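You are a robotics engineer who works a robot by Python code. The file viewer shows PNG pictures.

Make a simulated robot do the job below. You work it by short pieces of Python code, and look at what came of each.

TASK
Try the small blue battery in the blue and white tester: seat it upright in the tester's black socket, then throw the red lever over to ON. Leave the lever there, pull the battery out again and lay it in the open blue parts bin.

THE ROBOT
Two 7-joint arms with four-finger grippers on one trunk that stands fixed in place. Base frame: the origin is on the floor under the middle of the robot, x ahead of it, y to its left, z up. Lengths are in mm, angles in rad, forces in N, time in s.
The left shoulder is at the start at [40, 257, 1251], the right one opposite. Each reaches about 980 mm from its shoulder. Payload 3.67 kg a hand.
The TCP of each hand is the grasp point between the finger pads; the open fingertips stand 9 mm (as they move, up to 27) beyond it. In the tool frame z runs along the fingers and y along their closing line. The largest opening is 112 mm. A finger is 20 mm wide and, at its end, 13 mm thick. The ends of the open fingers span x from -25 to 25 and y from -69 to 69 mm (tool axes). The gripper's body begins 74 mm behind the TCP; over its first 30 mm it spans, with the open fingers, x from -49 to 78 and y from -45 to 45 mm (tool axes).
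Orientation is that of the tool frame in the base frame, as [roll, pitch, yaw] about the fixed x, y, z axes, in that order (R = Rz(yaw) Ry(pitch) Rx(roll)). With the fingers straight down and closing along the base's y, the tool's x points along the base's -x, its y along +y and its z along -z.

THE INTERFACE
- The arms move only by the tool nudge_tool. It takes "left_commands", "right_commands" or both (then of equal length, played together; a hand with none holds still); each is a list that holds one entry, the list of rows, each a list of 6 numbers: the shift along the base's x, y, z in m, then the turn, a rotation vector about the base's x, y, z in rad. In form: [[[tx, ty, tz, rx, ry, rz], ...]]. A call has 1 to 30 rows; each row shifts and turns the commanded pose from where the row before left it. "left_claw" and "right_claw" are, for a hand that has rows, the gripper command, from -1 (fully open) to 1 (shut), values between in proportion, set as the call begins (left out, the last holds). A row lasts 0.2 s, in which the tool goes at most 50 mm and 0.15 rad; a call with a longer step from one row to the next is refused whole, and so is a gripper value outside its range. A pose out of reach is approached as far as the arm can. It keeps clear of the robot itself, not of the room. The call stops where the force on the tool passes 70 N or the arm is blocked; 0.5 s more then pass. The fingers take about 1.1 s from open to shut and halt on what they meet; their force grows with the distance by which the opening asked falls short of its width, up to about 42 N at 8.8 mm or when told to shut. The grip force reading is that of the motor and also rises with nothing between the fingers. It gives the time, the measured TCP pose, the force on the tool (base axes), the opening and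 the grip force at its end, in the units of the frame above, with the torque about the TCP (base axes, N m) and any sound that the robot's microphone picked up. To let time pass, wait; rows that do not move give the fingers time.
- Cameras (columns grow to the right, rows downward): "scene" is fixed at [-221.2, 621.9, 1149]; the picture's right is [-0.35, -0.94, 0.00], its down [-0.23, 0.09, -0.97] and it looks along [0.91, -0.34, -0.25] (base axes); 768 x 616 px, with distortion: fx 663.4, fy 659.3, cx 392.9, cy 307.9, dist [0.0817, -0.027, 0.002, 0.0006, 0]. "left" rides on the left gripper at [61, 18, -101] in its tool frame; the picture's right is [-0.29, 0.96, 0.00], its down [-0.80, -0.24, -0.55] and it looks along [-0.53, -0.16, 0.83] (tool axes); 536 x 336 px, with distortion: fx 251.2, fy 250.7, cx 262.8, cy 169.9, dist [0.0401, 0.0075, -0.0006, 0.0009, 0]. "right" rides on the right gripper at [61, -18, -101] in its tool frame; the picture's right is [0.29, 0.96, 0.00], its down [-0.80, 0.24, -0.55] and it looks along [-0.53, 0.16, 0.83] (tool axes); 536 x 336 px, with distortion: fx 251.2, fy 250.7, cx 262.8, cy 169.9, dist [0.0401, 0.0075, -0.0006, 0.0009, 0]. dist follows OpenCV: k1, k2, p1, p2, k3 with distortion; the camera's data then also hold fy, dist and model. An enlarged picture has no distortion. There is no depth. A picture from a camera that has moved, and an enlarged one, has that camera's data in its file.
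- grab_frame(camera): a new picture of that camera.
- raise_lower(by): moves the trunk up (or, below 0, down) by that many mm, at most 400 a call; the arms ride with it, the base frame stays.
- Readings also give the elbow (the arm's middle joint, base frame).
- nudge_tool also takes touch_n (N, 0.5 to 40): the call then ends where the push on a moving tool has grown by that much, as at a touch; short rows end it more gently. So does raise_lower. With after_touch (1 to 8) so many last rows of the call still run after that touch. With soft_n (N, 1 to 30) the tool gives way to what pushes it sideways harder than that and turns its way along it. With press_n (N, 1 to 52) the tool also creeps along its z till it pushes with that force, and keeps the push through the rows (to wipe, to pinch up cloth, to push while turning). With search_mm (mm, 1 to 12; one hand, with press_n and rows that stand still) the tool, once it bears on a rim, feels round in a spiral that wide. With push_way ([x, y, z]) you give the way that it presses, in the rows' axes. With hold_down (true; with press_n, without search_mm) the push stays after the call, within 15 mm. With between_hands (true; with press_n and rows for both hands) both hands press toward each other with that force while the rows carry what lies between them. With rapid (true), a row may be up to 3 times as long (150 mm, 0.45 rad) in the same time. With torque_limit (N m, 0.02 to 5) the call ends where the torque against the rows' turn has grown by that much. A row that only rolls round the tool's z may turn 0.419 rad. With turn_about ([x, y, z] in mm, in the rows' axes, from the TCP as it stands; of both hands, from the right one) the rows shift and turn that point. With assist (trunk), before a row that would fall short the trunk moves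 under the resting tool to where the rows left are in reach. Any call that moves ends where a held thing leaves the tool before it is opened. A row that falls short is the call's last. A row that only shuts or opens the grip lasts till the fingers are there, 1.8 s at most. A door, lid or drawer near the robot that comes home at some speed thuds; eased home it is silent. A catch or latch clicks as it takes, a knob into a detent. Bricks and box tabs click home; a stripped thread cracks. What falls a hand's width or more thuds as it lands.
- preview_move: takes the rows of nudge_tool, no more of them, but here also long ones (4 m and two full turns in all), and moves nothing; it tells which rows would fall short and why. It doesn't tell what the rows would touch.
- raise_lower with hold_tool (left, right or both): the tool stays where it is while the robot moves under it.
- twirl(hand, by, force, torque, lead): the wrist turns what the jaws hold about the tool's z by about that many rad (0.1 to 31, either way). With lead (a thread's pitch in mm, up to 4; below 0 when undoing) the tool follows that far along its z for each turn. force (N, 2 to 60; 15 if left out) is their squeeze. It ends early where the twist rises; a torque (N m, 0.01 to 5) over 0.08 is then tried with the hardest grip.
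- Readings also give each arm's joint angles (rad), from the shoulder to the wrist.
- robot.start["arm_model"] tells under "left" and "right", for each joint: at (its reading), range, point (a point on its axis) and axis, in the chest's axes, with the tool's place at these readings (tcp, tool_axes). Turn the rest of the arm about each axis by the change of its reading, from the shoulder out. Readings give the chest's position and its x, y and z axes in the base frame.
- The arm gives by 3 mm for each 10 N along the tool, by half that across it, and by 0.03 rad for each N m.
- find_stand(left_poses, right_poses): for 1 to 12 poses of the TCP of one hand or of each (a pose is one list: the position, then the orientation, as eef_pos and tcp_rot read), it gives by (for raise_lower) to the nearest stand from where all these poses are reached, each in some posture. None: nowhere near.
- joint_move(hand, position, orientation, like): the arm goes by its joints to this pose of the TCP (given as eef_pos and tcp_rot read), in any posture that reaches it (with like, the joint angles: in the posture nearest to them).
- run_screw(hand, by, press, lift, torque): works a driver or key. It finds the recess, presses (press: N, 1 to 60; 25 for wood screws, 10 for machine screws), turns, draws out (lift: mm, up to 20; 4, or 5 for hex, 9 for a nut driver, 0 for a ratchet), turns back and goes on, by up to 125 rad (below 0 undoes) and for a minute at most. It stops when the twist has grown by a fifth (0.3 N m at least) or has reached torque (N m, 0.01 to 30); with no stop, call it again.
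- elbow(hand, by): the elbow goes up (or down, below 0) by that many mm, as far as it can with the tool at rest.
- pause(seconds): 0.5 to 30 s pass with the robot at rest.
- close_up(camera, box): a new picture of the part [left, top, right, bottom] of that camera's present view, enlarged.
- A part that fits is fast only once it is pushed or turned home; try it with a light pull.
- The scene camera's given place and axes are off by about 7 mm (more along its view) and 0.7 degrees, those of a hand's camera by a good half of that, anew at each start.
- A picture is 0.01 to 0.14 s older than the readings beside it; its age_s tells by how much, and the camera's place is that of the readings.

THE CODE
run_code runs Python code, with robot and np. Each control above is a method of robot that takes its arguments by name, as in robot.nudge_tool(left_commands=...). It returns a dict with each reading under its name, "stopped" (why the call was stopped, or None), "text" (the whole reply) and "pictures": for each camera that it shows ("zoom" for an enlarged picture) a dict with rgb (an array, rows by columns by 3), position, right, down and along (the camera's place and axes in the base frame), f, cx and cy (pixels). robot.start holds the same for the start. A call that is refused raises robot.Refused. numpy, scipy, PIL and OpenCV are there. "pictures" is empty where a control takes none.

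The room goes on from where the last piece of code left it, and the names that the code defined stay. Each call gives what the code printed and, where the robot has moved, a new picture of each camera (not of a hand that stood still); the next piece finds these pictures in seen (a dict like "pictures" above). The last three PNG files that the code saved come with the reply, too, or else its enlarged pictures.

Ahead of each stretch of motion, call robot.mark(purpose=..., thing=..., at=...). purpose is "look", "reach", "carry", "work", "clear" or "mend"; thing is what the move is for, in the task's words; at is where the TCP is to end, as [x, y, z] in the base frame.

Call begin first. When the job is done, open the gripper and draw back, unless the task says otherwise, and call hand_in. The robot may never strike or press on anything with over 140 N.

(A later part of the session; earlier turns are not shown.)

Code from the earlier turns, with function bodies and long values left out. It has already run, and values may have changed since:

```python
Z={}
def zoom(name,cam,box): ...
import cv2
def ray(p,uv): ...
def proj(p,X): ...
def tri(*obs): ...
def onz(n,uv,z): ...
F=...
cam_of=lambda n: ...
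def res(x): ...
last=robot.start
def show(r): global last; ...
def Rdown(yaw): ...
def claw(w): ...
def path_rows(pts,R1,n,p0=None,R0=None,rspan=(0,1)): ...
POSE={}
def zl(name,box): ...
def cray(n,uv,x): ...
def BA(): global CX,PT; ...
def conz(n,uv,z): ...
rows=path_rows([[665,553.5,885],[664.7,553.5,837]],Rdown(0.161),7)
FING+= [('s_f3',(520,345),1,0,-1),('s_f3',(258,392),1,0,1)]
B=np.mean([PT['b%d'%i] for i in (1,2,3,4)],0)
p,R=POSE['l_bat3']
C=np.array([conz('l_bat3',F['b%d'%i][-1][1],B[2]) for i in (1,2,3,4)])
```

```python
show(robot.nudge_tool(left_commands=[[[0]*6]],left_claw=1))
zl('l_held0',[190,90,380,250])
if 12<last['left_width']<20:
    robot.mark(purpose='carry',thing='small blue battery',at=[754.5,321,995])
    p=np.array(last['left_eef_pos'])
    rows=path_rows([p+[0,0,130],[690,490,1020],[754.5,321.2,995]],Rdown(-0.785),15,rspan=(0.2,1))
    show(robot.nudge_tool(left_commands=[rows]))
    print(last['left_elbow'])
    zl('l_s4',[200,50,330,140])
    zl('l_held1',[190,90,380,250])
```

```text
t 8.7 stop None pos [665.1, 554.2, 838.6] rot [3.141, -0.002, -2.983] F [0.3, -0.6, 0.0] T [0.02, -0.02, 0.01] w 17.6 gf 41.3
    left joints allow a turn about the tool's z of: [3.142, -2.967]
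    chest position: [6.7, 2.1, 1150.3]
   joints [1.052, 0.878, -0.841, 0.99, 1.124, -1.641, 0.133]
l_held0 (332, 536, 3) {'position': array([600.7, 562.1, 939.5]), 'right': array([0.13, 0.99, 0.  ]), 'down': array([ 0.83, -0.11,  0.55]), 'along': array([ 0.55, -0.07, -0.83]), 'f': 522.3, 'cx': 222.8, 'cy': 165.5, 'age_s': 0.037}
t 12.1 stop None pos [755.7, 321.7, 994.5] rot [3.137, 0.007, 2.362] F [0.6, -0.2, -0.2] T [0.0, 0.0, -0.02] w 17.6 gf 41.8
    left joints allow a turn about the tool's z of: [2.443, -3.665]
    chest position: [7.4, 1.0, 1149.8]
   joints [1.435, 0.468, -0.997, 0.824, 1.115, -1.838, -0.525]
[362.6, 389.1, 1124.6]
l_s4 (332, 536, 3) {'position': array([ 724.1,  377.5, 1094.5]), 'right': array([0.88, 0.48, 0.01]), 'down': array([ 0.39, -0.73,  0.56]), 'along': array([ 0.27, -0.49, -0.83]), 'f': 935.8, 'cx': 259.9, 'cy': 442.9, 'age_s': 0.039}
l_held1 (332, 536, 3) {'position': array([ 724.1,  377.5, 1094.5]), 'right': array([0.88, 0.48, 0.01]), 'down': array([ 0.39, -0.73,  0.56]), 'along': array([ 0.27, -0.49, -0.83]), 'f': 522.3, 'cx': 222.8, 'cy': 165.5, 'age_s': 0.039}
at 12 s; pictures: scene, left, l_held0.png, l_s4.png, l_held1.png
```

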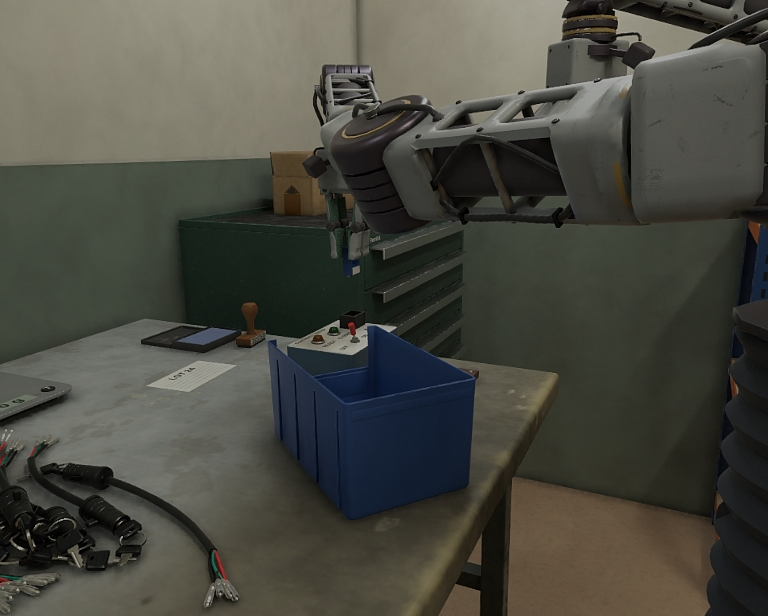

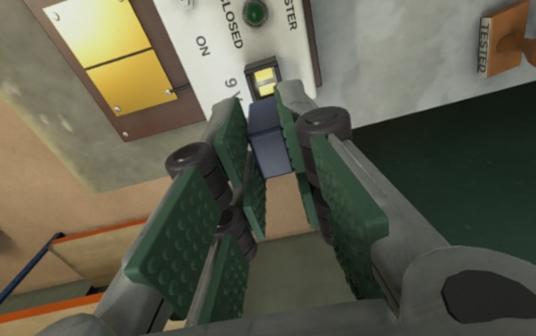

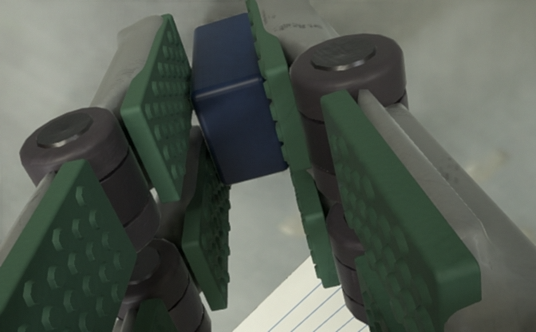

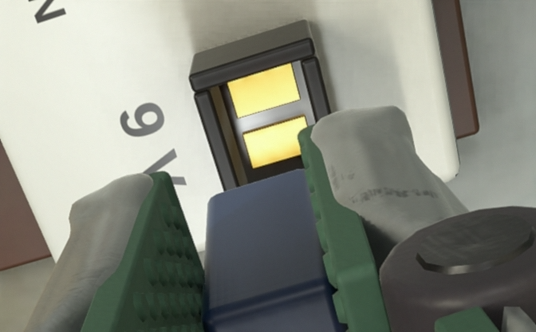

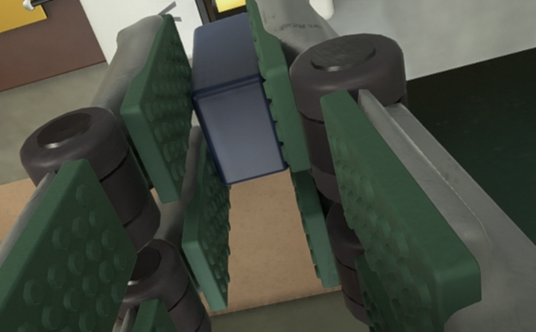

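```python
zl('l_s4b',[225,52,314,107])
zl('l_s4c',[150,0,330,112])
zoom('s_f4','scene',[295,240,415,336]);POSE['s_f4']=POSE['l_s4b']
```

```text
l_s4b (332, 536, 3) {'position': array([ 724.1,  377.5, 1094.5]), 'right': array([0.88, 0.48, 0.01]), 'down': array([ 0.39, -0.73,  0.56]), 'along': array([ 0.27, -0.49, -0.83]), 'f': 1519.9, 'cx': 227.9, 'cy': 709.4, 'age_s': 0.039}
l_s4c (332, 536, 3) {'position': array([ 724.1,  377.5, 1094.5]), 'right': array([0.88, 0.48, 0.01]), 'down': array([ 0.39, -0.73,  0.56]), 'along': array([ 0.27, -0.49, -0.83]), 'f': 754.1, 'cx': 335.4, 'cy': 502.2, 'age_s': 0.039}
s_f4 (614, 768, 3) {'position': array([-221.2,  621.9, 1149. ]), 'right': array([-0.35, -0.94,  0.  ]), 'down': array([-0.23,  0.09, -0.97]), 'along': array([ 0.91, -0.34, -0.25]), 'f': 4221.6, 'cx': 624.5, 'cy': 434.3, 'age_s': 0.091}
at 12 s; pictures: l_s4b.png, l_s4c.png, s_f4.png
```

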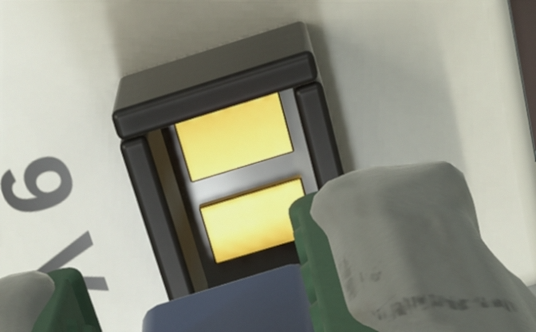

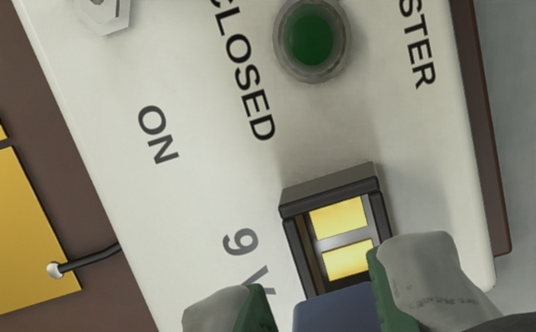

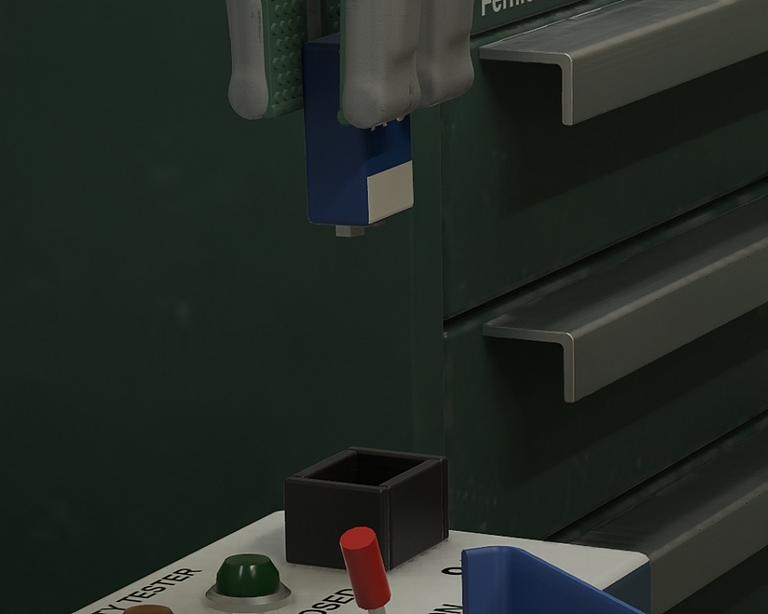

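```python
F['sN'].append(('l_s4b',(111,114)));F['sL'].append(('l_s4b',(314,50)))
F['sNb']=[('s_f4',(388,572)),('l_s4b',(120,78)),('l_test',(229,218)),('r_sock',(211,184)),('l_test2',(45,199))]
F['sLb']=[('s_f4',(285,561)),('l_s4b',(304,20)),('l_test',(275,234)),('l_test2',(122,226))]
F['green'].append(('l_s4c',(314,35)))
BA()
p,R=POSE['l_s4b']
S=np.mean([PT[k] for k in ('sL','sF','sR','sN')],0);print('socket',S,R.inv().apply(S-p))
def ctri(*obs):
    A=np.zeros((3,3));b=np.zeros(3);rs=[]
    for n,uv in obs:
        o,d=cray(n,uv,CX);M=np.eye(3)-np.outer(d,d);A+=M;b+=M@o;rs.append((o,M))
    X=np.linalg.solve(A,b)
    return X,np.array([np.linalg.norm(M@(X-o)) for o,M in rs])
def toolz(n,uv,z):
    o,d=cray(n,uv,CX);p,R=POSE[n];o=R.inv().apply(o-p);d=R.inv().apply(d);return o+d*(z-o[2])/d[2]
X,e=ctri(('l_s4',(207,196)),('s_f4',(368,226)));print('bat corner',X,e,R.inv().apply(X-p))
print(toolz('l_s4',(207,196),49),toolz('l_s4',(302,168),49))
print([toolz('l_held1',uv,4.0) for uv in [(191,95),(223,186),(290,168)]])
U=np.array([1,-1,0])/2**.5;V=np.array([1,1,0])/2**.5
uv_=lambda X:np.array([X@U,X@V,X[2]])
print('tcp',uv_(p),'S',uv_(S),'batcorner',uv_(X))
for k in ('sL','sF','sR','sN','sLb','sNb','boxN','boxR','boxL','tip','nut','green','orange'):print(k,uv_(PT[k]))
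for nm,uv in [('N',(111,114)),('L',(314,50)),('inN',(146,135)),('inL',(294,89)),('inN2',(192,291)),('outN2',(169,298)),('outL2',(344,172))]:print(nm,uv_(conz('l_s4b',uv,S[2])))
for uv in [(191,182),(293,151),(201,208),(302,179),(217,263)]:print(uv_(conz('l_s4b',uv,859)))
print(uv_(conz('l_s4c',(12,0),855.5)),uv_(conz('l_s4c',(158,330),855.5)))
```

```text
40.33890308364133 [[-8.99  5.81 -0.08  7.15 -2.87 -8.28]
 [-3.83 -4.88  2.2   0.17 -6.33 -3.16]
 [-2.53 -0.12 -1.1   1.08 -2.86 -0.18]] [25.02  4.95 25.66 20.01]
tip [664.46 351.46 887.77]
nut [672.22 342.92 860.09]
green [724.04 360.93 866.97]
orange [688.98 394.95 867.65]
sL [753.47 342.09 878.88]
sF [778.84 316.89 878.3 ]
sR [759.64 297.94 878.26]
sN [734.1  322.16 878.89]
boxN [619.41 364.73 855.36]
boxR [729.36 253.53 855.25]
boxL [695.54 440.5  855.33]
b1 [651.55 559.51 834.48]
b2 [654.43 542.95 834.45]
b3 [679.77 546.94 834.31]
b4 [676.61 563.64 834.52]
paper [744.6  578.37 787.31]
binNL [322.71 463.93 910.86]
binNR [342.94 317.64 908.94]
binFR [569.52 347.03 909.94]
binFL [552.95 492.52 909.74]
paper2 [839.25 495.98 786.55]
paper3 [890.42 552.81 786.22]
sNb [734.25 322.71 857.59]
sLb [754.61 342.33 856.72]
socket [756.51 319.77 878.58] [ -1.12  -1.33 115.92]
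bat corner [742.   322.4  943.62] [0.54 0.54] [10.59 -9.37 50.77]
[10.83 -9.57 49.  ] [10.81  6.26 49.  ]
[array([11.03, -7.84,  4.  ]), array([-14.24,  -8.2 ,   4.  ]), array([-13.76,   8.47,   4.  ])]
tcp [306.88 761.84 994.5 ] S [308.82 761.05 878.58] batcorner [296.7  752.64 943.62]
sL [290.89 774.68 878.88]
sF [326.64 774.8  878.3 ]
sR [326.47 747.82 878.26]
sN [291.29 746.89 878.89]
sLb [291.52 775.66 856.72]
sNb [291.   747.38 857.59]
boxN [180.09 695.89 855.36]
boxR [336.46 695.   855.25]
boxL [180.34 803.3  855.33]
tip [221.32 718.37 887.77]
nut [232.85 717.82 860.09]
green [256.76 767.19 866.97]
orange [207.91 766.45 867.65]
N [291.45 746.94 878.58]
L [291.39 775.09 878.58]
inN [295.35 750.6  878.58]
inL [295.34 771.32 878.58]
inN2 [317.65 750.24 878.58]
outN2 [317.69 746.78 878.58]
outL2 [307.69 775.12 878.58]
[307.97 752.82 859.  ]
[307.97 768.67 859.  ]
[312.09 753.14 859.  ]
[312.28 768.92 859.  ]
[320.83 753.06 859.  ]
[227.68 694.31 855.5 ] [321.49 694.   855.5 ]
at 12 s; pictures: none, as the robot has not moved
```

```python
def W(u,v,z): return U*u+V*v+np.array([0,0,z])
tgt=W(307.6,761.7,937)
robot.mark(purpose='carry',thing='small blue battery',at=W(307.6,761.7,911).tolist())
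show(robot.nudge_tool(left_commands=[path_rows([tgt],Rdown(-0.789),6)]))
zl('l_s5',[215,70,325,138])
zoom('s_f5','scene',[295,255,415,351]);POSE['s_f5']=POSE['l_s5']
p,R=POSE['l_s5'];print(uv_(p),uv_(p+R.apply([-2,-0.9,52])))
```

```text
t 13.8 stop None pos [756.1, 321.3, 936.1] rot [3.141, -0.003, 2.352] F [0.3, -0.1, -0.9] T [0.0, 0.06, 0.0] w 17.6 gf 42.0
    left joints allow a turn about the tool's z of: [2.443, -3.665]
    chest position: [7.4, 1.0, 1149.9]
   joints [1.351, 0.473, -0.997, 0.838, 1.098, -1.772, -0.532]
l_s5 (332, 536, 3) {'position': array([ 723.8,  375.9, 1037.9]), 'right': array([ 0.88,  0.47, -0.  ]), 'down': array([ 0.39, -0.74,  0.55]), 'along': array([ 0.26, -0.49, -0.83]), 'f': 1227.9, 'cx': 233.0, 'cy': 486.4, 'age_s': 0.024}
s_f5 (614, 768, 3) {'position': array([-221.2,  621.9, 1149. ]), 'right': array([-0.35, -0.94,  0.  ]), 'down': array([-0.23,  0.09, -0.97]), 'along': array([ 0.91, -0.34, -0.25]), 'f': 4221.6, 'cx': 624.5, 'cy': 338.5, 'age_s': 0.075}
[307.45 761.84 936.1 ] [309.29 760.96 884.09]
at 14 s; pictures: scene, left, l_s5.png, s_f5.png
```

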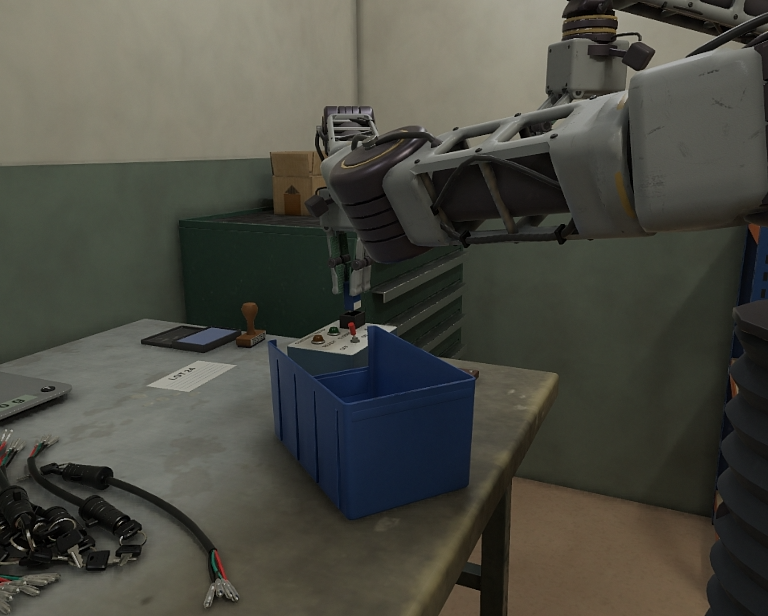

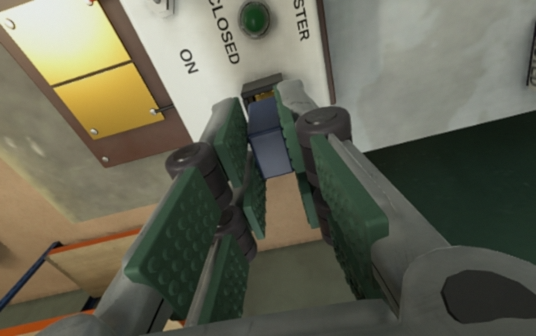

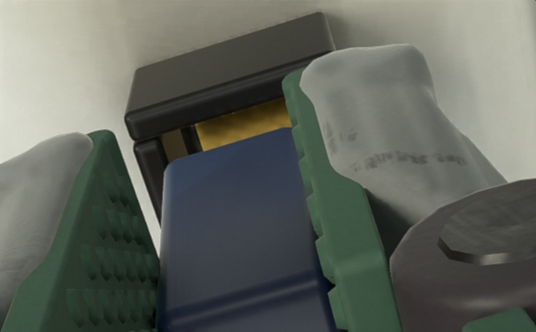

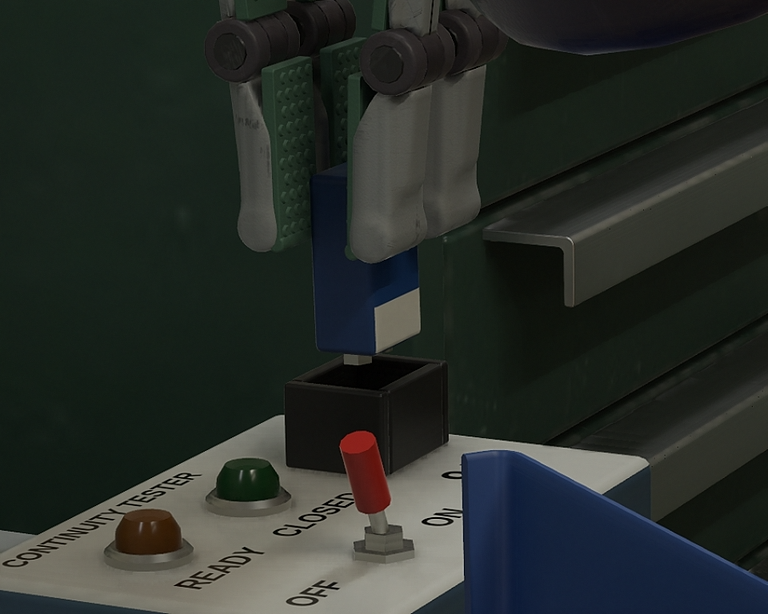

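```python
for nm,uv in [('N',(123,115)),('inN',(160,138)),('inNearR',(283,97))]:print(nm,uv_(conz('l_s5',uv,878.6)))
for uv in [(135,69),(324,10)]:print(uv_(conz('l_s5',uv,857)))
for uv in [(163,163),(288,127)]:print('bat',uv_(conz('l_s5',uv,885.5)))
print(uv_(ctri(('l_s5',(163,163)),('s_f5',(375,355)))[0]),uv_(ctri(('l_s5',(123,115)),('s_f5',(387,393)))[0]))
```

```text
N [291.72 745.53 878.6 ]
inN [295.91 749.1  878.6 ]
inNearR [295.45 765.74 878.6 ]
[291.78 745.64 857.  ]
[291.8  773.46 857.  ]
bat [296.99 749.48 885.5 ]
bat [297.15 765.66 885.5 ]
[295.68 750.83 887.28] [291.28 746.11 878.87]
at 14 s; pictures: none, as the robot has not moved
```

```python
r=robot.grab_frame(camera='left');print(r['text'])
np.set_printoptions(precision=4)
for n in ('l_bat','l_bat2','l_bat3','l_held0','l_s4','l_s5'):
    p,R=POSE[n];c=Z[n];print(n,R.inv().apply(c['position']-p),R.inv().apply(c['along']),R.inv().apply(c['right']))
c=r['pictures']['left'];print(c['position'],c['along'],c['right'])
np.set_printoptions(precision=2)
```

```text
taken
l_bat [  61.5371   17.3562 -102.2453] [-0.5286 -0.1585  0.8339] [-0.2899  0.9571 -0.0018]
l_bat2 [  61.8383   17.8317 -101.1449] [-0.5283 -0.1563  0.8346] [-0.2877  0.9577 -0.0027]
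l_bat3 [ 60.9999  17.6639 -99.481 ] [-0.5292 -0.159   0.8334] [-0.2878  0.9577 -0.    ]
l_held0 [  62.5459   18.0312 -100.7644] [-0.5301 -0.1582  0.833 ] [-0.2881  0.9576 -0.0014]
l_s4 [  60.9992   17.9315 -100.3482] [-0.5281 -0.1607  0.8338] [-0.2903  0.957   0.0006]
l_s5 [  61.8183   15.5708 -101.6058] [-0.5304 -0.1599  0.8326] [-0.2884  0.9575  0.0002]
[ 723.8  375.9 1037.9] [ 0.2585 -0.4871 -0.8343] [ 0.883   0.4694 -0.0005]
at 14 s; pictures: none, as the robot has not moved
```

```python
robot.mark(purpose='work',thing="small blue battery into the tester's black socket",at=W(307.5,762.6,910).tolist())
d=V*1.0/1000
rows=[[d[0],d[1],-0.002,0,0,0]]+[[0,0,-0.004,0,0,0]]*4+[[0,0,-0.002,0,0,0]]*7
show(robot.nudge_tool(left_commands=[rows],touch_n=14))
zl('l_s6',[190,70,380,230])
zoom('s_f6','scene',[295,255,415,351]);POSE['s_f6']=POSE['l_s6']
```

```text
t 16.4 stop None pos [756.3, 320.6, 911.8] rot [3.138, -0.002, 2.352] F [-1.5, 1.4, 13.1] T [0.0, 0.07, 0.06] w 17.6 gf 42.0
    left joints allow a turn about the tool's z of: [2.443, -3.665]
    chest position: [5.1, 1.4, 1150.3]
   joints [1.318, 0.466, -0.997, 0.826, 1.084, -1.733, -0.539]
l_s6 (332, 536, 3) {'position': array([ 725. ,  376.2, 1013.3]), 'right': array([0.88, 0.47, 0.  ]), 'down': array([ 0.39, -0.74,  0.55]), 'along': array([ 0.26, -0.49, -0.83]), 'f': 522.8, 'cx': 222.8, 'cy': 206.6, 'age_s': 0.042}
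s_f6 (614, 768, 3) {'position': array([-221.2,  621.9, 1149. ]), 'right': array([-0.35, -0.94,  0.  ]), 'down': array([-0.23,  0.09, -0.97]), 'along': array([ 0.91, -0.34, -0.25]), 'f': 4221.6, 'cx': 624.5, 'cy': 338.5, 'age_s': 0.06}
at 16 s; pictures: scene, left, l_s6.png, s_f6.png
```

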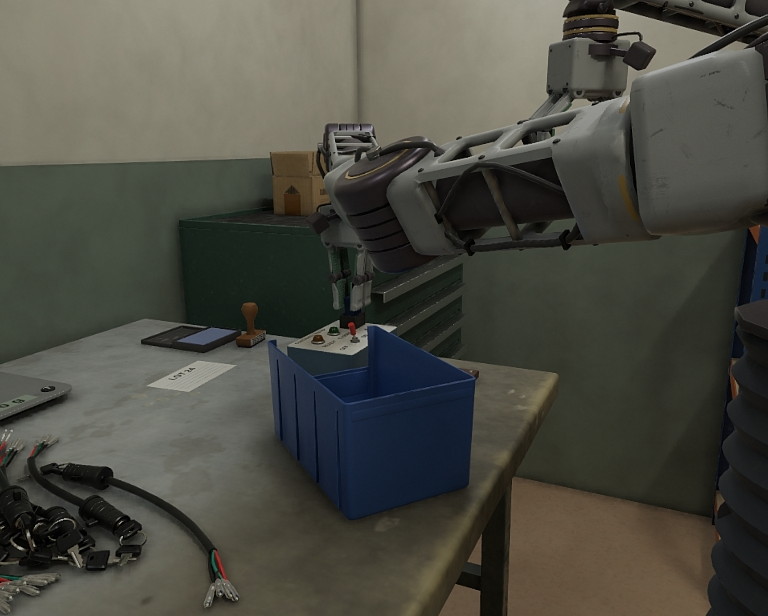

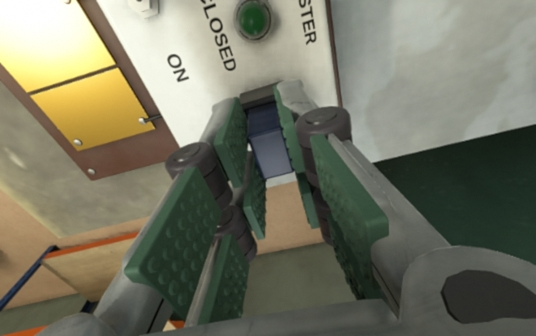

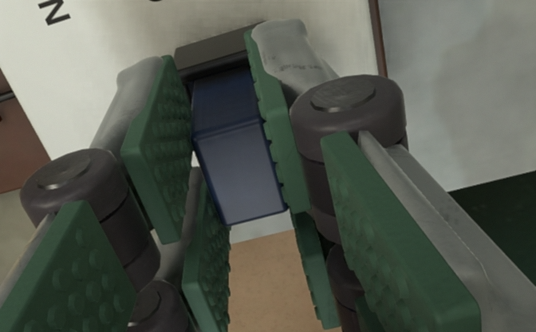

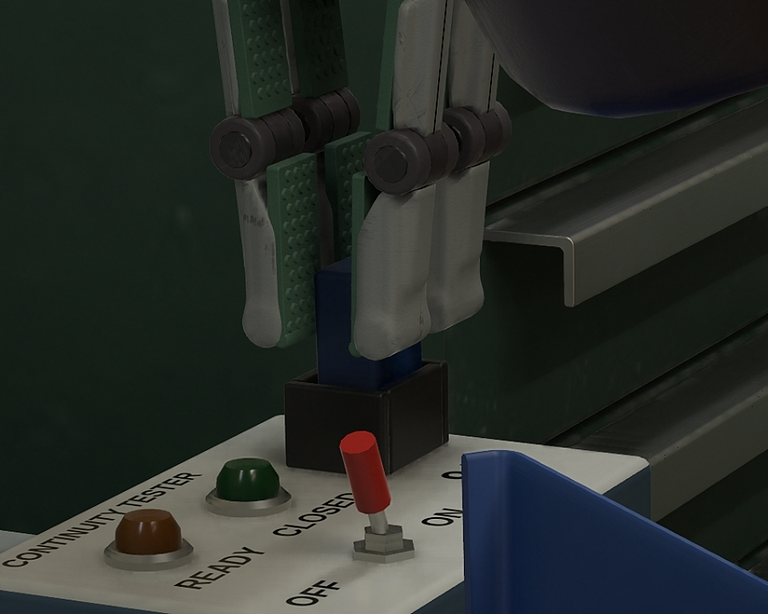

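```python
show(robot.nudge_tool(left_commands=[[[0,0,-0.002,0,0,0]]*2],touch_n=12))
zoom('s_f7','scene',[295,255,415,351])
a=cv2.cvtColor(Z['s_f6']['rgb'],cv2.COLOR_RGB2GRAY).astype(np.float32);b=cv2.cvtColor(Z['s_f7']['rgb'],cv2.COLOR_RGB2GRAY).astype(np.float32)
print(cv2.phaseCorrelate(a[100:360,200:480],b[100:360,200:480],cv2.createHanningWindow((280,260),cv2.CV_32F)))
```

```text
t 17.3 stop None pos [756.4, 320.4, 911.7] rot [-3.141, -0.003, 2.349] F [-3.4, 1.6, 18.6] T [0.04, 0.11, 0.02] w 17.6 gf 41.7
    left joints allow a turn about the tool's z of: [2.443, -3.665]
    chest position: [3.3, 0.8, 1149.8]
   joints [1.321, 0.459, -0.997, 0.81, 1.082, -1.733, -0.548]
s_f7 (614, 768, 3) {'position': array([-221.2,  621.9, 1149. ]), 'right': array([-0.35, -0.94,  0.  ]), 'down': array([-0.23,  0.09, -0.97]), 'along': array([ 0.91, -0.34, -0.25]), 'f': 4221.6, 'cx': 624.5, 'cy': 338.5, 'age_s': 0.11}
((0.3619533516849174, 0.9325266437408004), 0.9124243910911152)
at 17 s; pictures: scene, s_f7.png
```

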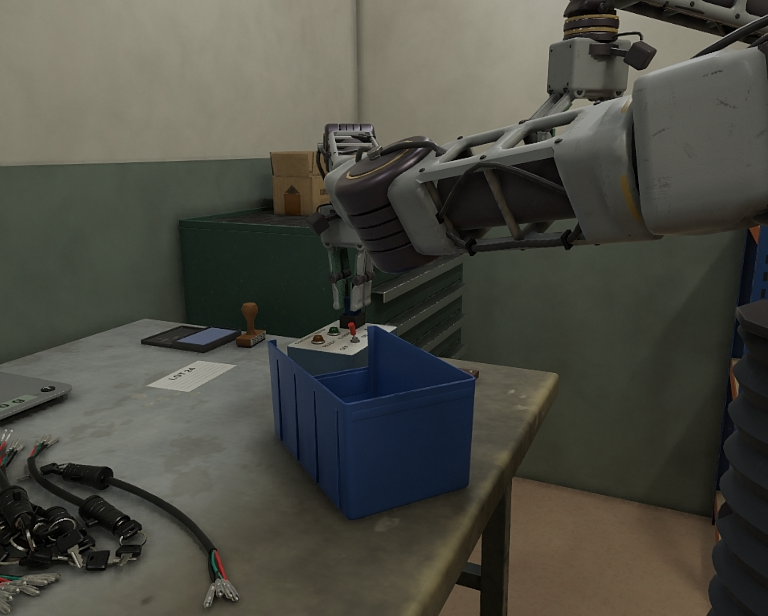

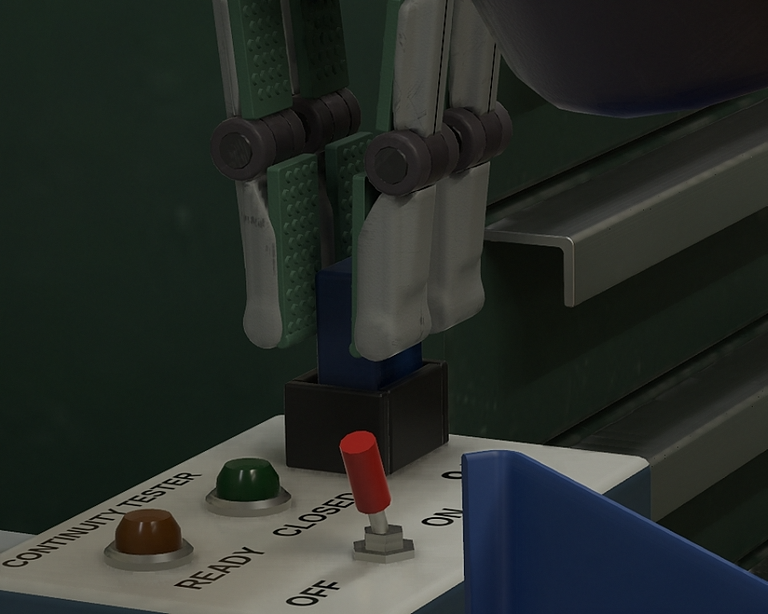

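```python
robot.mark(purpose='clear',thing='small blue battery',at=W(307.5,762.8,945).tolist())
show(robot.nudge_tool(left_commands=[[[0,0,0.005,0,0,0]]*2]))
rows=[[0]*6,[0,0,0.001,0,0,0],[0,0,0.004,0,0,0],[0,0,0.010,0,0,0],[0,0,0.012,0,0,0],[0,0,0.008,0,0,0]]
show(robot.nudge_tool(left_commands=[rows],left_claw=claw(38)))
zl('l_s8',[200,60,340,170])
zoom('s_f8','scene',[295,255,415,351])
tgt=W(181,718,898)
rows=path_rows([W(190,718,955),W(177,718,950),tgt],Rdown(-0.789),11)
Q=np.array(last['left_eef_pos'])+np.cumsum(np.array(rows)[:,:3],0)*1000
Quv=np.array([uv_(q) for q in Q]);print(Quv)
assert last['left_eef_pos'][2]>940 and all(q[2]>922 for q in Quv if q[0]>187)
robot.mark(purpose='reach',thing='red lever',at=tgt.tolist())
show(robot.nudge_tool(left_commands=[rows],left_claw=1))
print(uv_(np.array(last['left_eef_pos'])),last['left_elbow'])
zoom('s_f9','scene',[295,265,415,361])
```

```text
t 17.9 stop None pos [756.6, 320.5, 911.8] rot [-3.139, -0.005, 2.349] F [-1.4, -0.6, 5.4] T [-0.06, 0.02, -0.02] w 17.6 gf 41.8
    left joints allow a turn about the tool's z of: [2.443, -3.665]
    chest position: [5.3, 1.4, 1149.6]
   joints [1.318, 0.466, -0.995, 0.826, 1.084, -1.74, -0.541]
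t 20.2 stop None pos [757.4, 320.3, 946.5] rot [-3.142, -0.004, 2.349] F [-0.3, -0.2, 0.4] T [-0.01, -0.05, 0.0] w 37.8 gf 0.0
    left joints allow a turn about the tool's z of: [2.443, -3.665]
    chest position: [5.6, 1.5, 1149.7]
   joints [1.363, 0.461, -0.981, 0.822, 1.08, -1.789, -0.541]
l_s8 (332, 536, 3) {'position': array([ 728. ,  376.6, 1047.8]), 'right': array([ 0.88,  0.47, -0.  ]), 'down': array([ 0.39, -0.74,  0.55]), 'along': array([ 0.26, -0.49, -0.84]), 'f': 763.0, 'cx': 246.4, 'cy': 331.5, 'age_s': 0.031}
s_f8 (614, 768, 3) {'position': array([-221.2,  621.9, 1149. ]), 'right': array([-0.35, -0.94,  0.  ]), 'down': array([-0.23,  0.09, -0.97]), 'along': array([ 0.91, -0.34, -0.25]), 'f': 4221.6, 'cx': 624.5, 'cy': 338.5, 'age_s': 0.082}
[[305.31 760.66 946.77]
 [294.98 756.86 947.47]
 [279.53 751.23 948.44]
 [260.38 744.35 949.38]
 [238.97 736.83 949.82]
 [216.77 729.28 948.78]
 [195.82 722.56 943.62]
 [182.76 718.74 929.25]
 [180.41 718.05 913.03]
 [180.72 718.   902.01]
 [181.   718.   898.  ]]
t 22.9 stop None pos [634.6, 380.5, 895.8] rot [3.142, -0.006, 2.353] F [-0.2, 0.5, -0.2] T [-0.02, 0.04, 0.01] w 0.1 gf 34.3
    left joints allow a turn about the tool's z of: [2.618, -3.491]
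    chest position: [4.8, 1.7, 1150.5]
   joints [1.051, 0.885, -0.887, 1.463, 1.211, -1.791, -0.367]
[179.68 717.78 895.8 ] [259.5, 513.0, 1045.6]
s_f9 (614, 768, 3) {'position': array([-221.2,  621.9, 1149. ]), 'right': array([-0.35, -0.94,  0.  ]), 'down': array([-0.23,  0.09, -0.97]), 'along': array([ 0.91, -0.34, -0.25]), 'f': 4221.6, 'cx': 624.5, 'cy': 274.7, 'age_s': 0.047}
at 23 s; pictures: scene, left, l_s8.png, s_f8.png, s_f9.png
```

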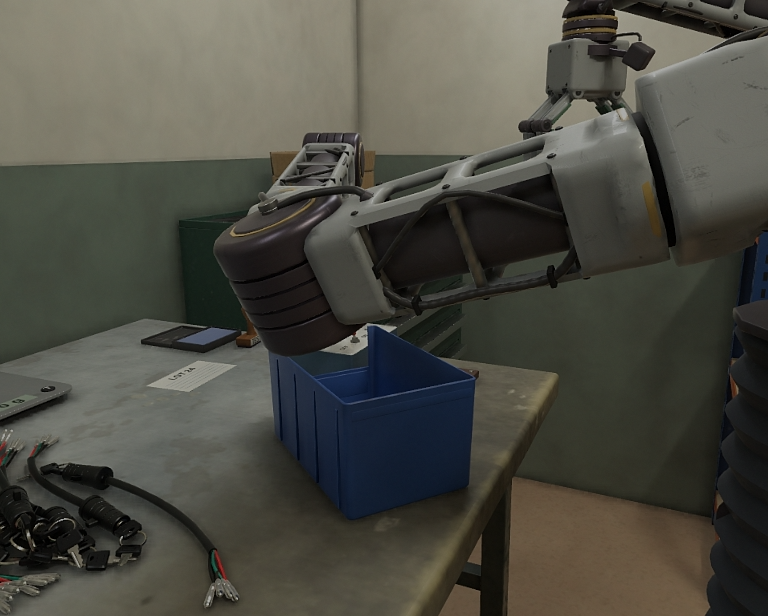

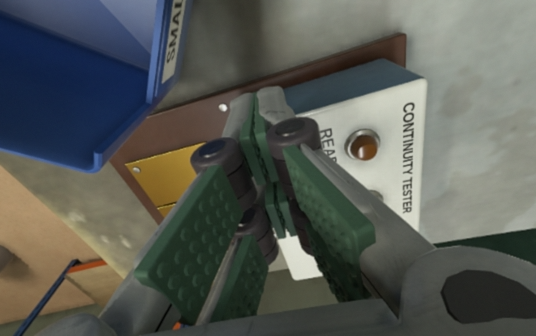

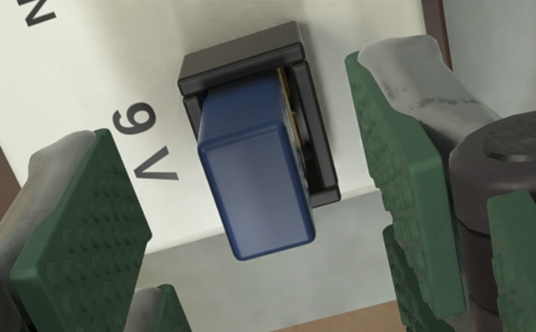

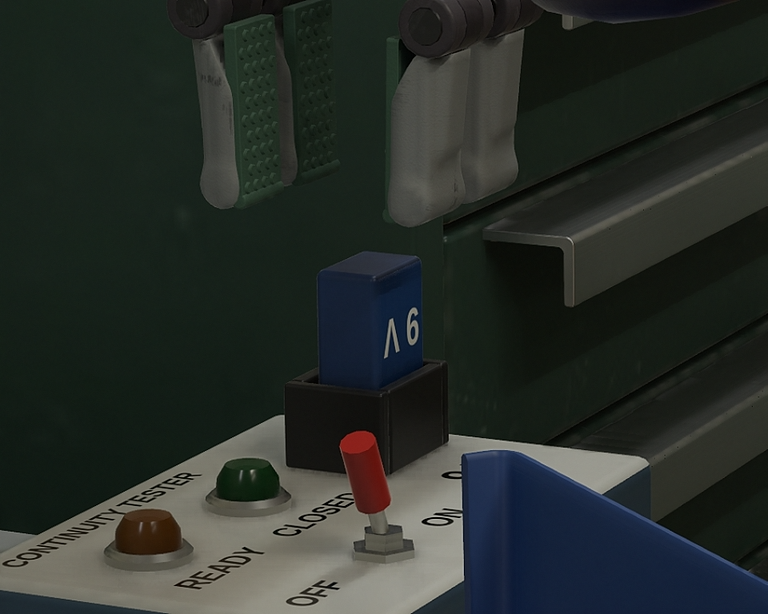

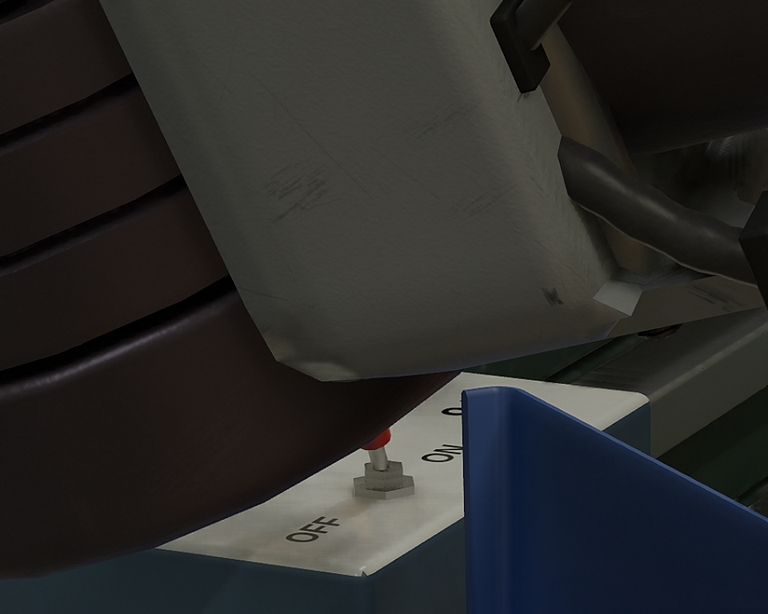

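```python
robot.mark(purpose='work',thing='red lever',at=W(208.5,718,897).tolist())
rows=[list(U*s/1000)+[0,0,0] for s in (3,5,4,4,4,3,3,2)]
show(robot.nudge_tool(left_commands=[rows],touch_n=12))
print(uv_(np.array(last['left_eef_pos'])),last['left_elbow'])
zoom('s_f10','scene',[295,265,415,361])
zoom('r_f10','right',[290,150,420,250])
```

```text
t 24.9 stop None pos [653.8, 361.7, 896.4] rot [-3.14, -0.006, 2.351] F [0.0, -0.3, -1.0] T [0.0, 0.0, 0.0] w 0.1 gf 34.2
    left joints allow a turn about the tool's z of: [2.618, -3.491]
    chest position: [5.0, 1.6, 1150.5]
    heard: click
   joints [1.084, 0.812, -0.902, 1.395, 1.182, -1.796, -0.365]
[206.55 718.07 896.4 ] [281.5, 494.7, 1046.1]
s_f10 (614, 768, 3) {'position': array([-221.2,  621.9, 1149. ]), 'right': array([-0.35, -0.94,  0.  ]), 'down': array([-0.23,  0.09, -0.97]), 'along': array([ 0.91, -0.34, -0.25]), 'f': 4221.6, 'cx': 624.5, 'cy': 274.7, 'age_s': 0.098}
r_f10 (332, 536, 3) {'position': array([ 438.4,   74.8, 1220.8]), 'right': array([-0.29,  0.96, -0.  ]), 'down': array([0.8 , 0.24, 0.55]), 'along': array([ 0.53,  0.16, -0.83]), 'f': 835.1, 'cx': -33.6, 'cy': 66.2, 'age_s': 0.054}
at 25 s; pictures: scene, left, s_f10.png, r_f10.png
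```

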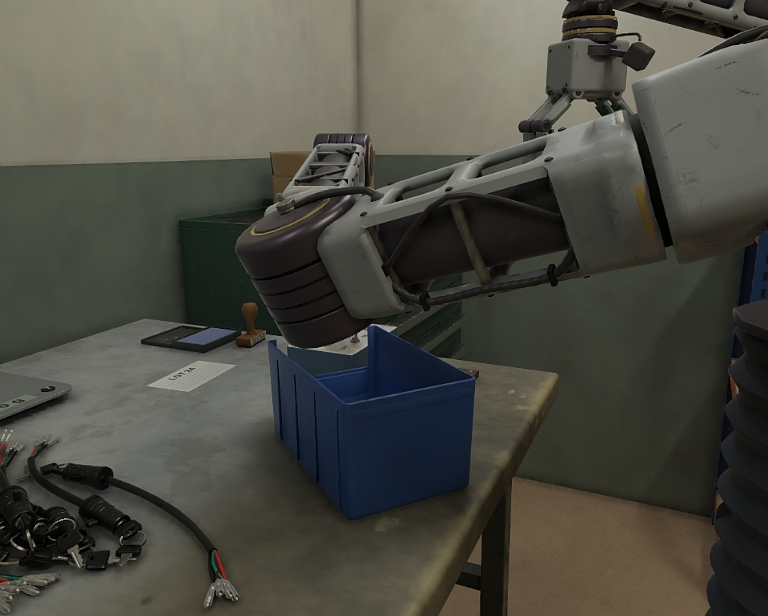

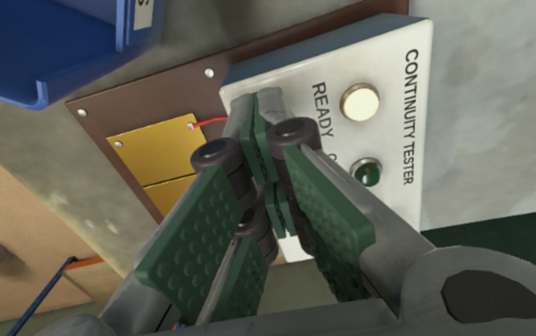

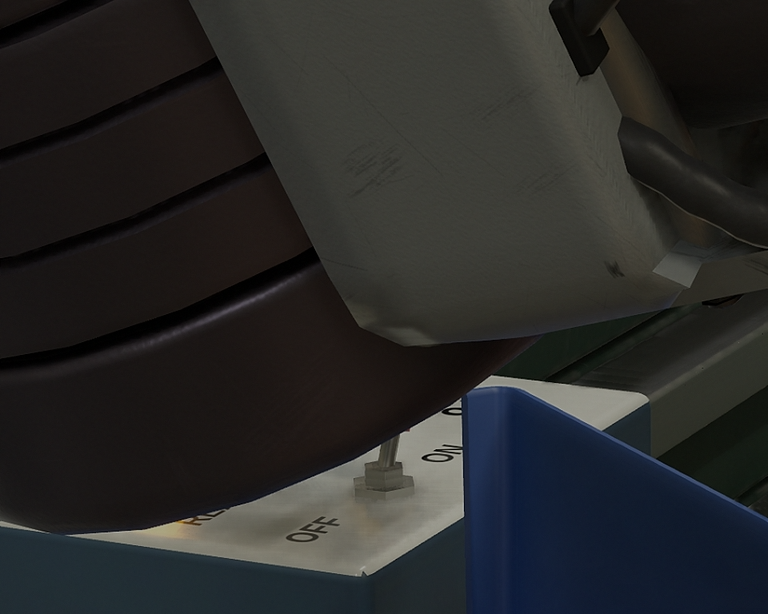

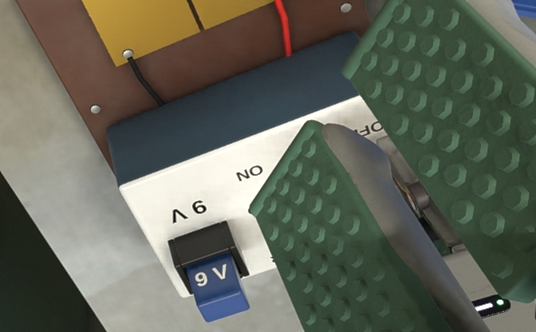

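```python
top=W(309.3,761.5,940);tgt=W(309.3,761.5,911.5)
rows=path_rows([W(195,718,965),W(300,763,975),top],Rdown(-0.79),10)+path_rows([tgt],None,5,p0=top)
Q=np.array(last['left_eef_pos'])+np.cumsum(np.array(rows)[:,:3],0)*1000
Quv=np.array([uv_(q) for q in Q]);print(Quv)
assert all(q[2]>921 for q in Quv if 212<q[0]<300)
robot.mark(purpose='reach',thing='small blue battery',at=tgt.tolist())
show(robot.nudge_tool(left_commands=[rows],left_claw=claw(40)))
print(uv_(np.array(last['left_eef_pos'])),last['left_elbow'])
zl('l_s11',[190,70,380,230])
zoom('s_f11','scene',[295,255,415,351])
```

```text
[[205.96 718.13 900.77]
 [206.   718.98 912.68]
 [211.07 722.25 929.14]
 [224.17 728.78 944.59]
 [243.14 737.32 954.91]
 [264.17 746.18 959.41]
 [284.03 753.98 958.44]
 [299.62 759.42 952.51]
 [307.68 761.46 944.09]
 [309.3  761.5  940.  ]
 [309.3  761.5  937.04]
 [309.3  761.5  929.97]
 [309.3  761.5  921.53]
 [309.3  761.5  914.46]
 [309.3  761.5  911.5 ]]
t 28.2 stop None pos [757.6, 318.9, 911.2] rot [-3.141, 0.003, 2.349] F [0.2, 0.4, 0.9] T [-0.03, 0.0, -0.01] w 40.2 gf 0.0
    left joints allow a turn about the tool's z of: [2.443, -3.665]
    chest position: [6.4, 1.0, 1150.8]
   joints [1.304, 0.456, -0.958, 0.827, 1.052, -1.744, -0.541]
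[310.21 761.2  911.2 ] [359.4, 388.1, 1082.6]
l_s11 (332, 536, 3) {'position': array([ 726.5,  375.7, 1012.7]), 'right': array([0.88, 0.47, 0.  ]), 'down': array([ 0.39, -0.74,  0.55]), 'along': array([ 0.26, -0.49, -0.83]), 'f': 522.8, 'cx': 222.8, 'cy': 206.6, 'age_s': 0.049}
s_f11 (614, 768, 3) {'position': array([-221.2,  621.9, 1149. ]), 'right': array([-0.35, -0.94,  0.  ]), 'down': array([-0.23,  0.09, -0.97]), 'along': array([ 0.91, -0.34, -0.25]), 'f': 4221.6, 'cx': 624.5, 'cy': 338.5, 'age_s': 0.067}
at 28 s; pictures: scene, left, l_s11.png, s_f11.png
```

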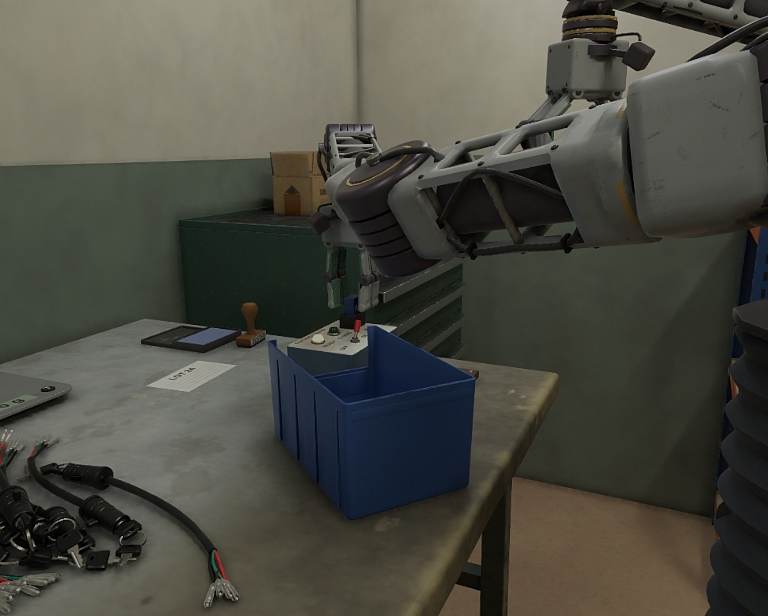

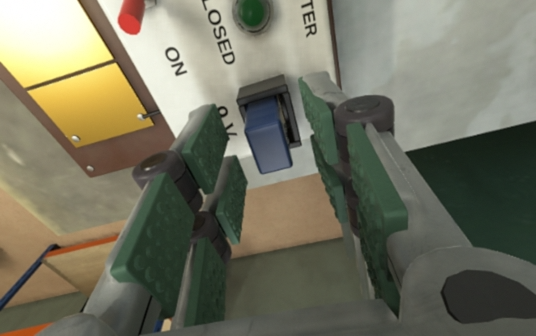

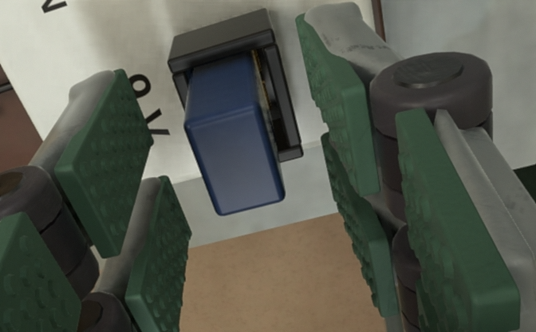

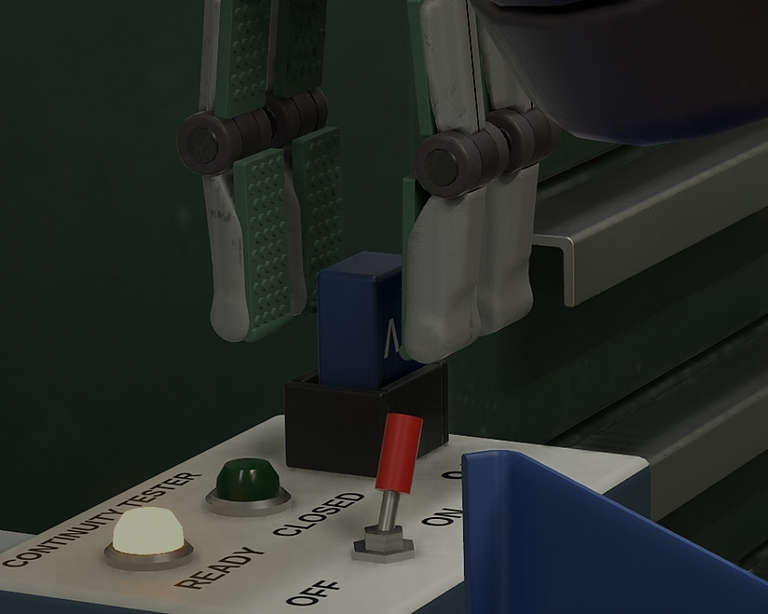

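```python
show(robot.nudge_tool(left_commands=[[[0]*6]],left_claw=1))
assert 14<last['left_width']<20
robot.mark(purpose='work',thing='small blue battery out of the socket',at=W(310,761.3,946).tolist())
rows=[[0,0,s/1000,0,0,0] for s in (2,3,5,5,5,5,5,5)]
show(robot.nudge_tool(left_commands=[rows],touch_n=18))
zl('l_s12',[190,70,380,230])
zoom('s_f12','scene',[295,255,415,351]);POSE['s_f12']=POSE['l_s12']
zoom('s_g12','scene',[270,160,430,320]);POSE['s_g12']=POSE['l_s12']
```

```text
t 29.0 stop None pos [757.3, 319.4, 911.3] rot [-3.141, 0.002, 2.351] F [0.4, 0.9, 1.1] T [0.03, -0.02, -0.02] w 17.6 gf 42.1
    left joints allow a turn about the tool's z of: [2.443, -3.665]
    chest position: [6.4, 1.0, 1150.8]
   joints [1.304, 0.456, -0.956, 0.827, 1.052, -1.745, -0.543]
t 31.0 stop None pos [757.5, 319.5, 947.8] rot [-3.139, 0.003, 2.349] F [0.6, 0.0, -0.8] T [-0.02, 0.0, -0.02] w 17.6 gf 42.4
    left joints allow a turn about the tool's z of: [2.443, -3.665]
    chest position: [6.4, 1.0, 1150.6]
   joints [1.365, 0.461, -0.979, 0.824, 1.086, -1.787, -0.539]
l_s12 (332, 536, 3) {'position': array([ 727.1,  376.1, 1048.6]), 'right': array([ 0.88,  0.47, -0.  ]), 'down': array([ 0.39, -0.73,  0.56]), 'along': array([ 0.26, -0.49, -0.83]), 'f': 522.8, 'cx': 222.8, 'cy': 206.6, 'age_s': 0.051}
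s_f12 (614, 768, 3) {'position': array([-221.2,  621.9, 1149. ]), 'right': array([-0.35, -0.94,  0.  ]), 'down': array([-0.23,  0.09, -0.97]), 'along': array([ 0.91, -0.34, -0.25]), 'f': 4221.6, 'cx': 624.5, 'cy': 338.5, 'age_s': 0.069}
s_g12 (614, 768, 3) {'position': array([-221.2,  621.9, 1149. ]), 'right': array([-0.35, -0.94,  0.  ]), 'down': array([-0.23,  0.09, -0.97]), 'along': array([ 0.91, -0.34, -0.25]), 'f': 2538.4, 'cx': 547.5, 'cy': 567.7, 'age_s': 0.069}
at 31 s; pictures: scene, left, l_s12.png, s_f12.png, s_g12.png
```

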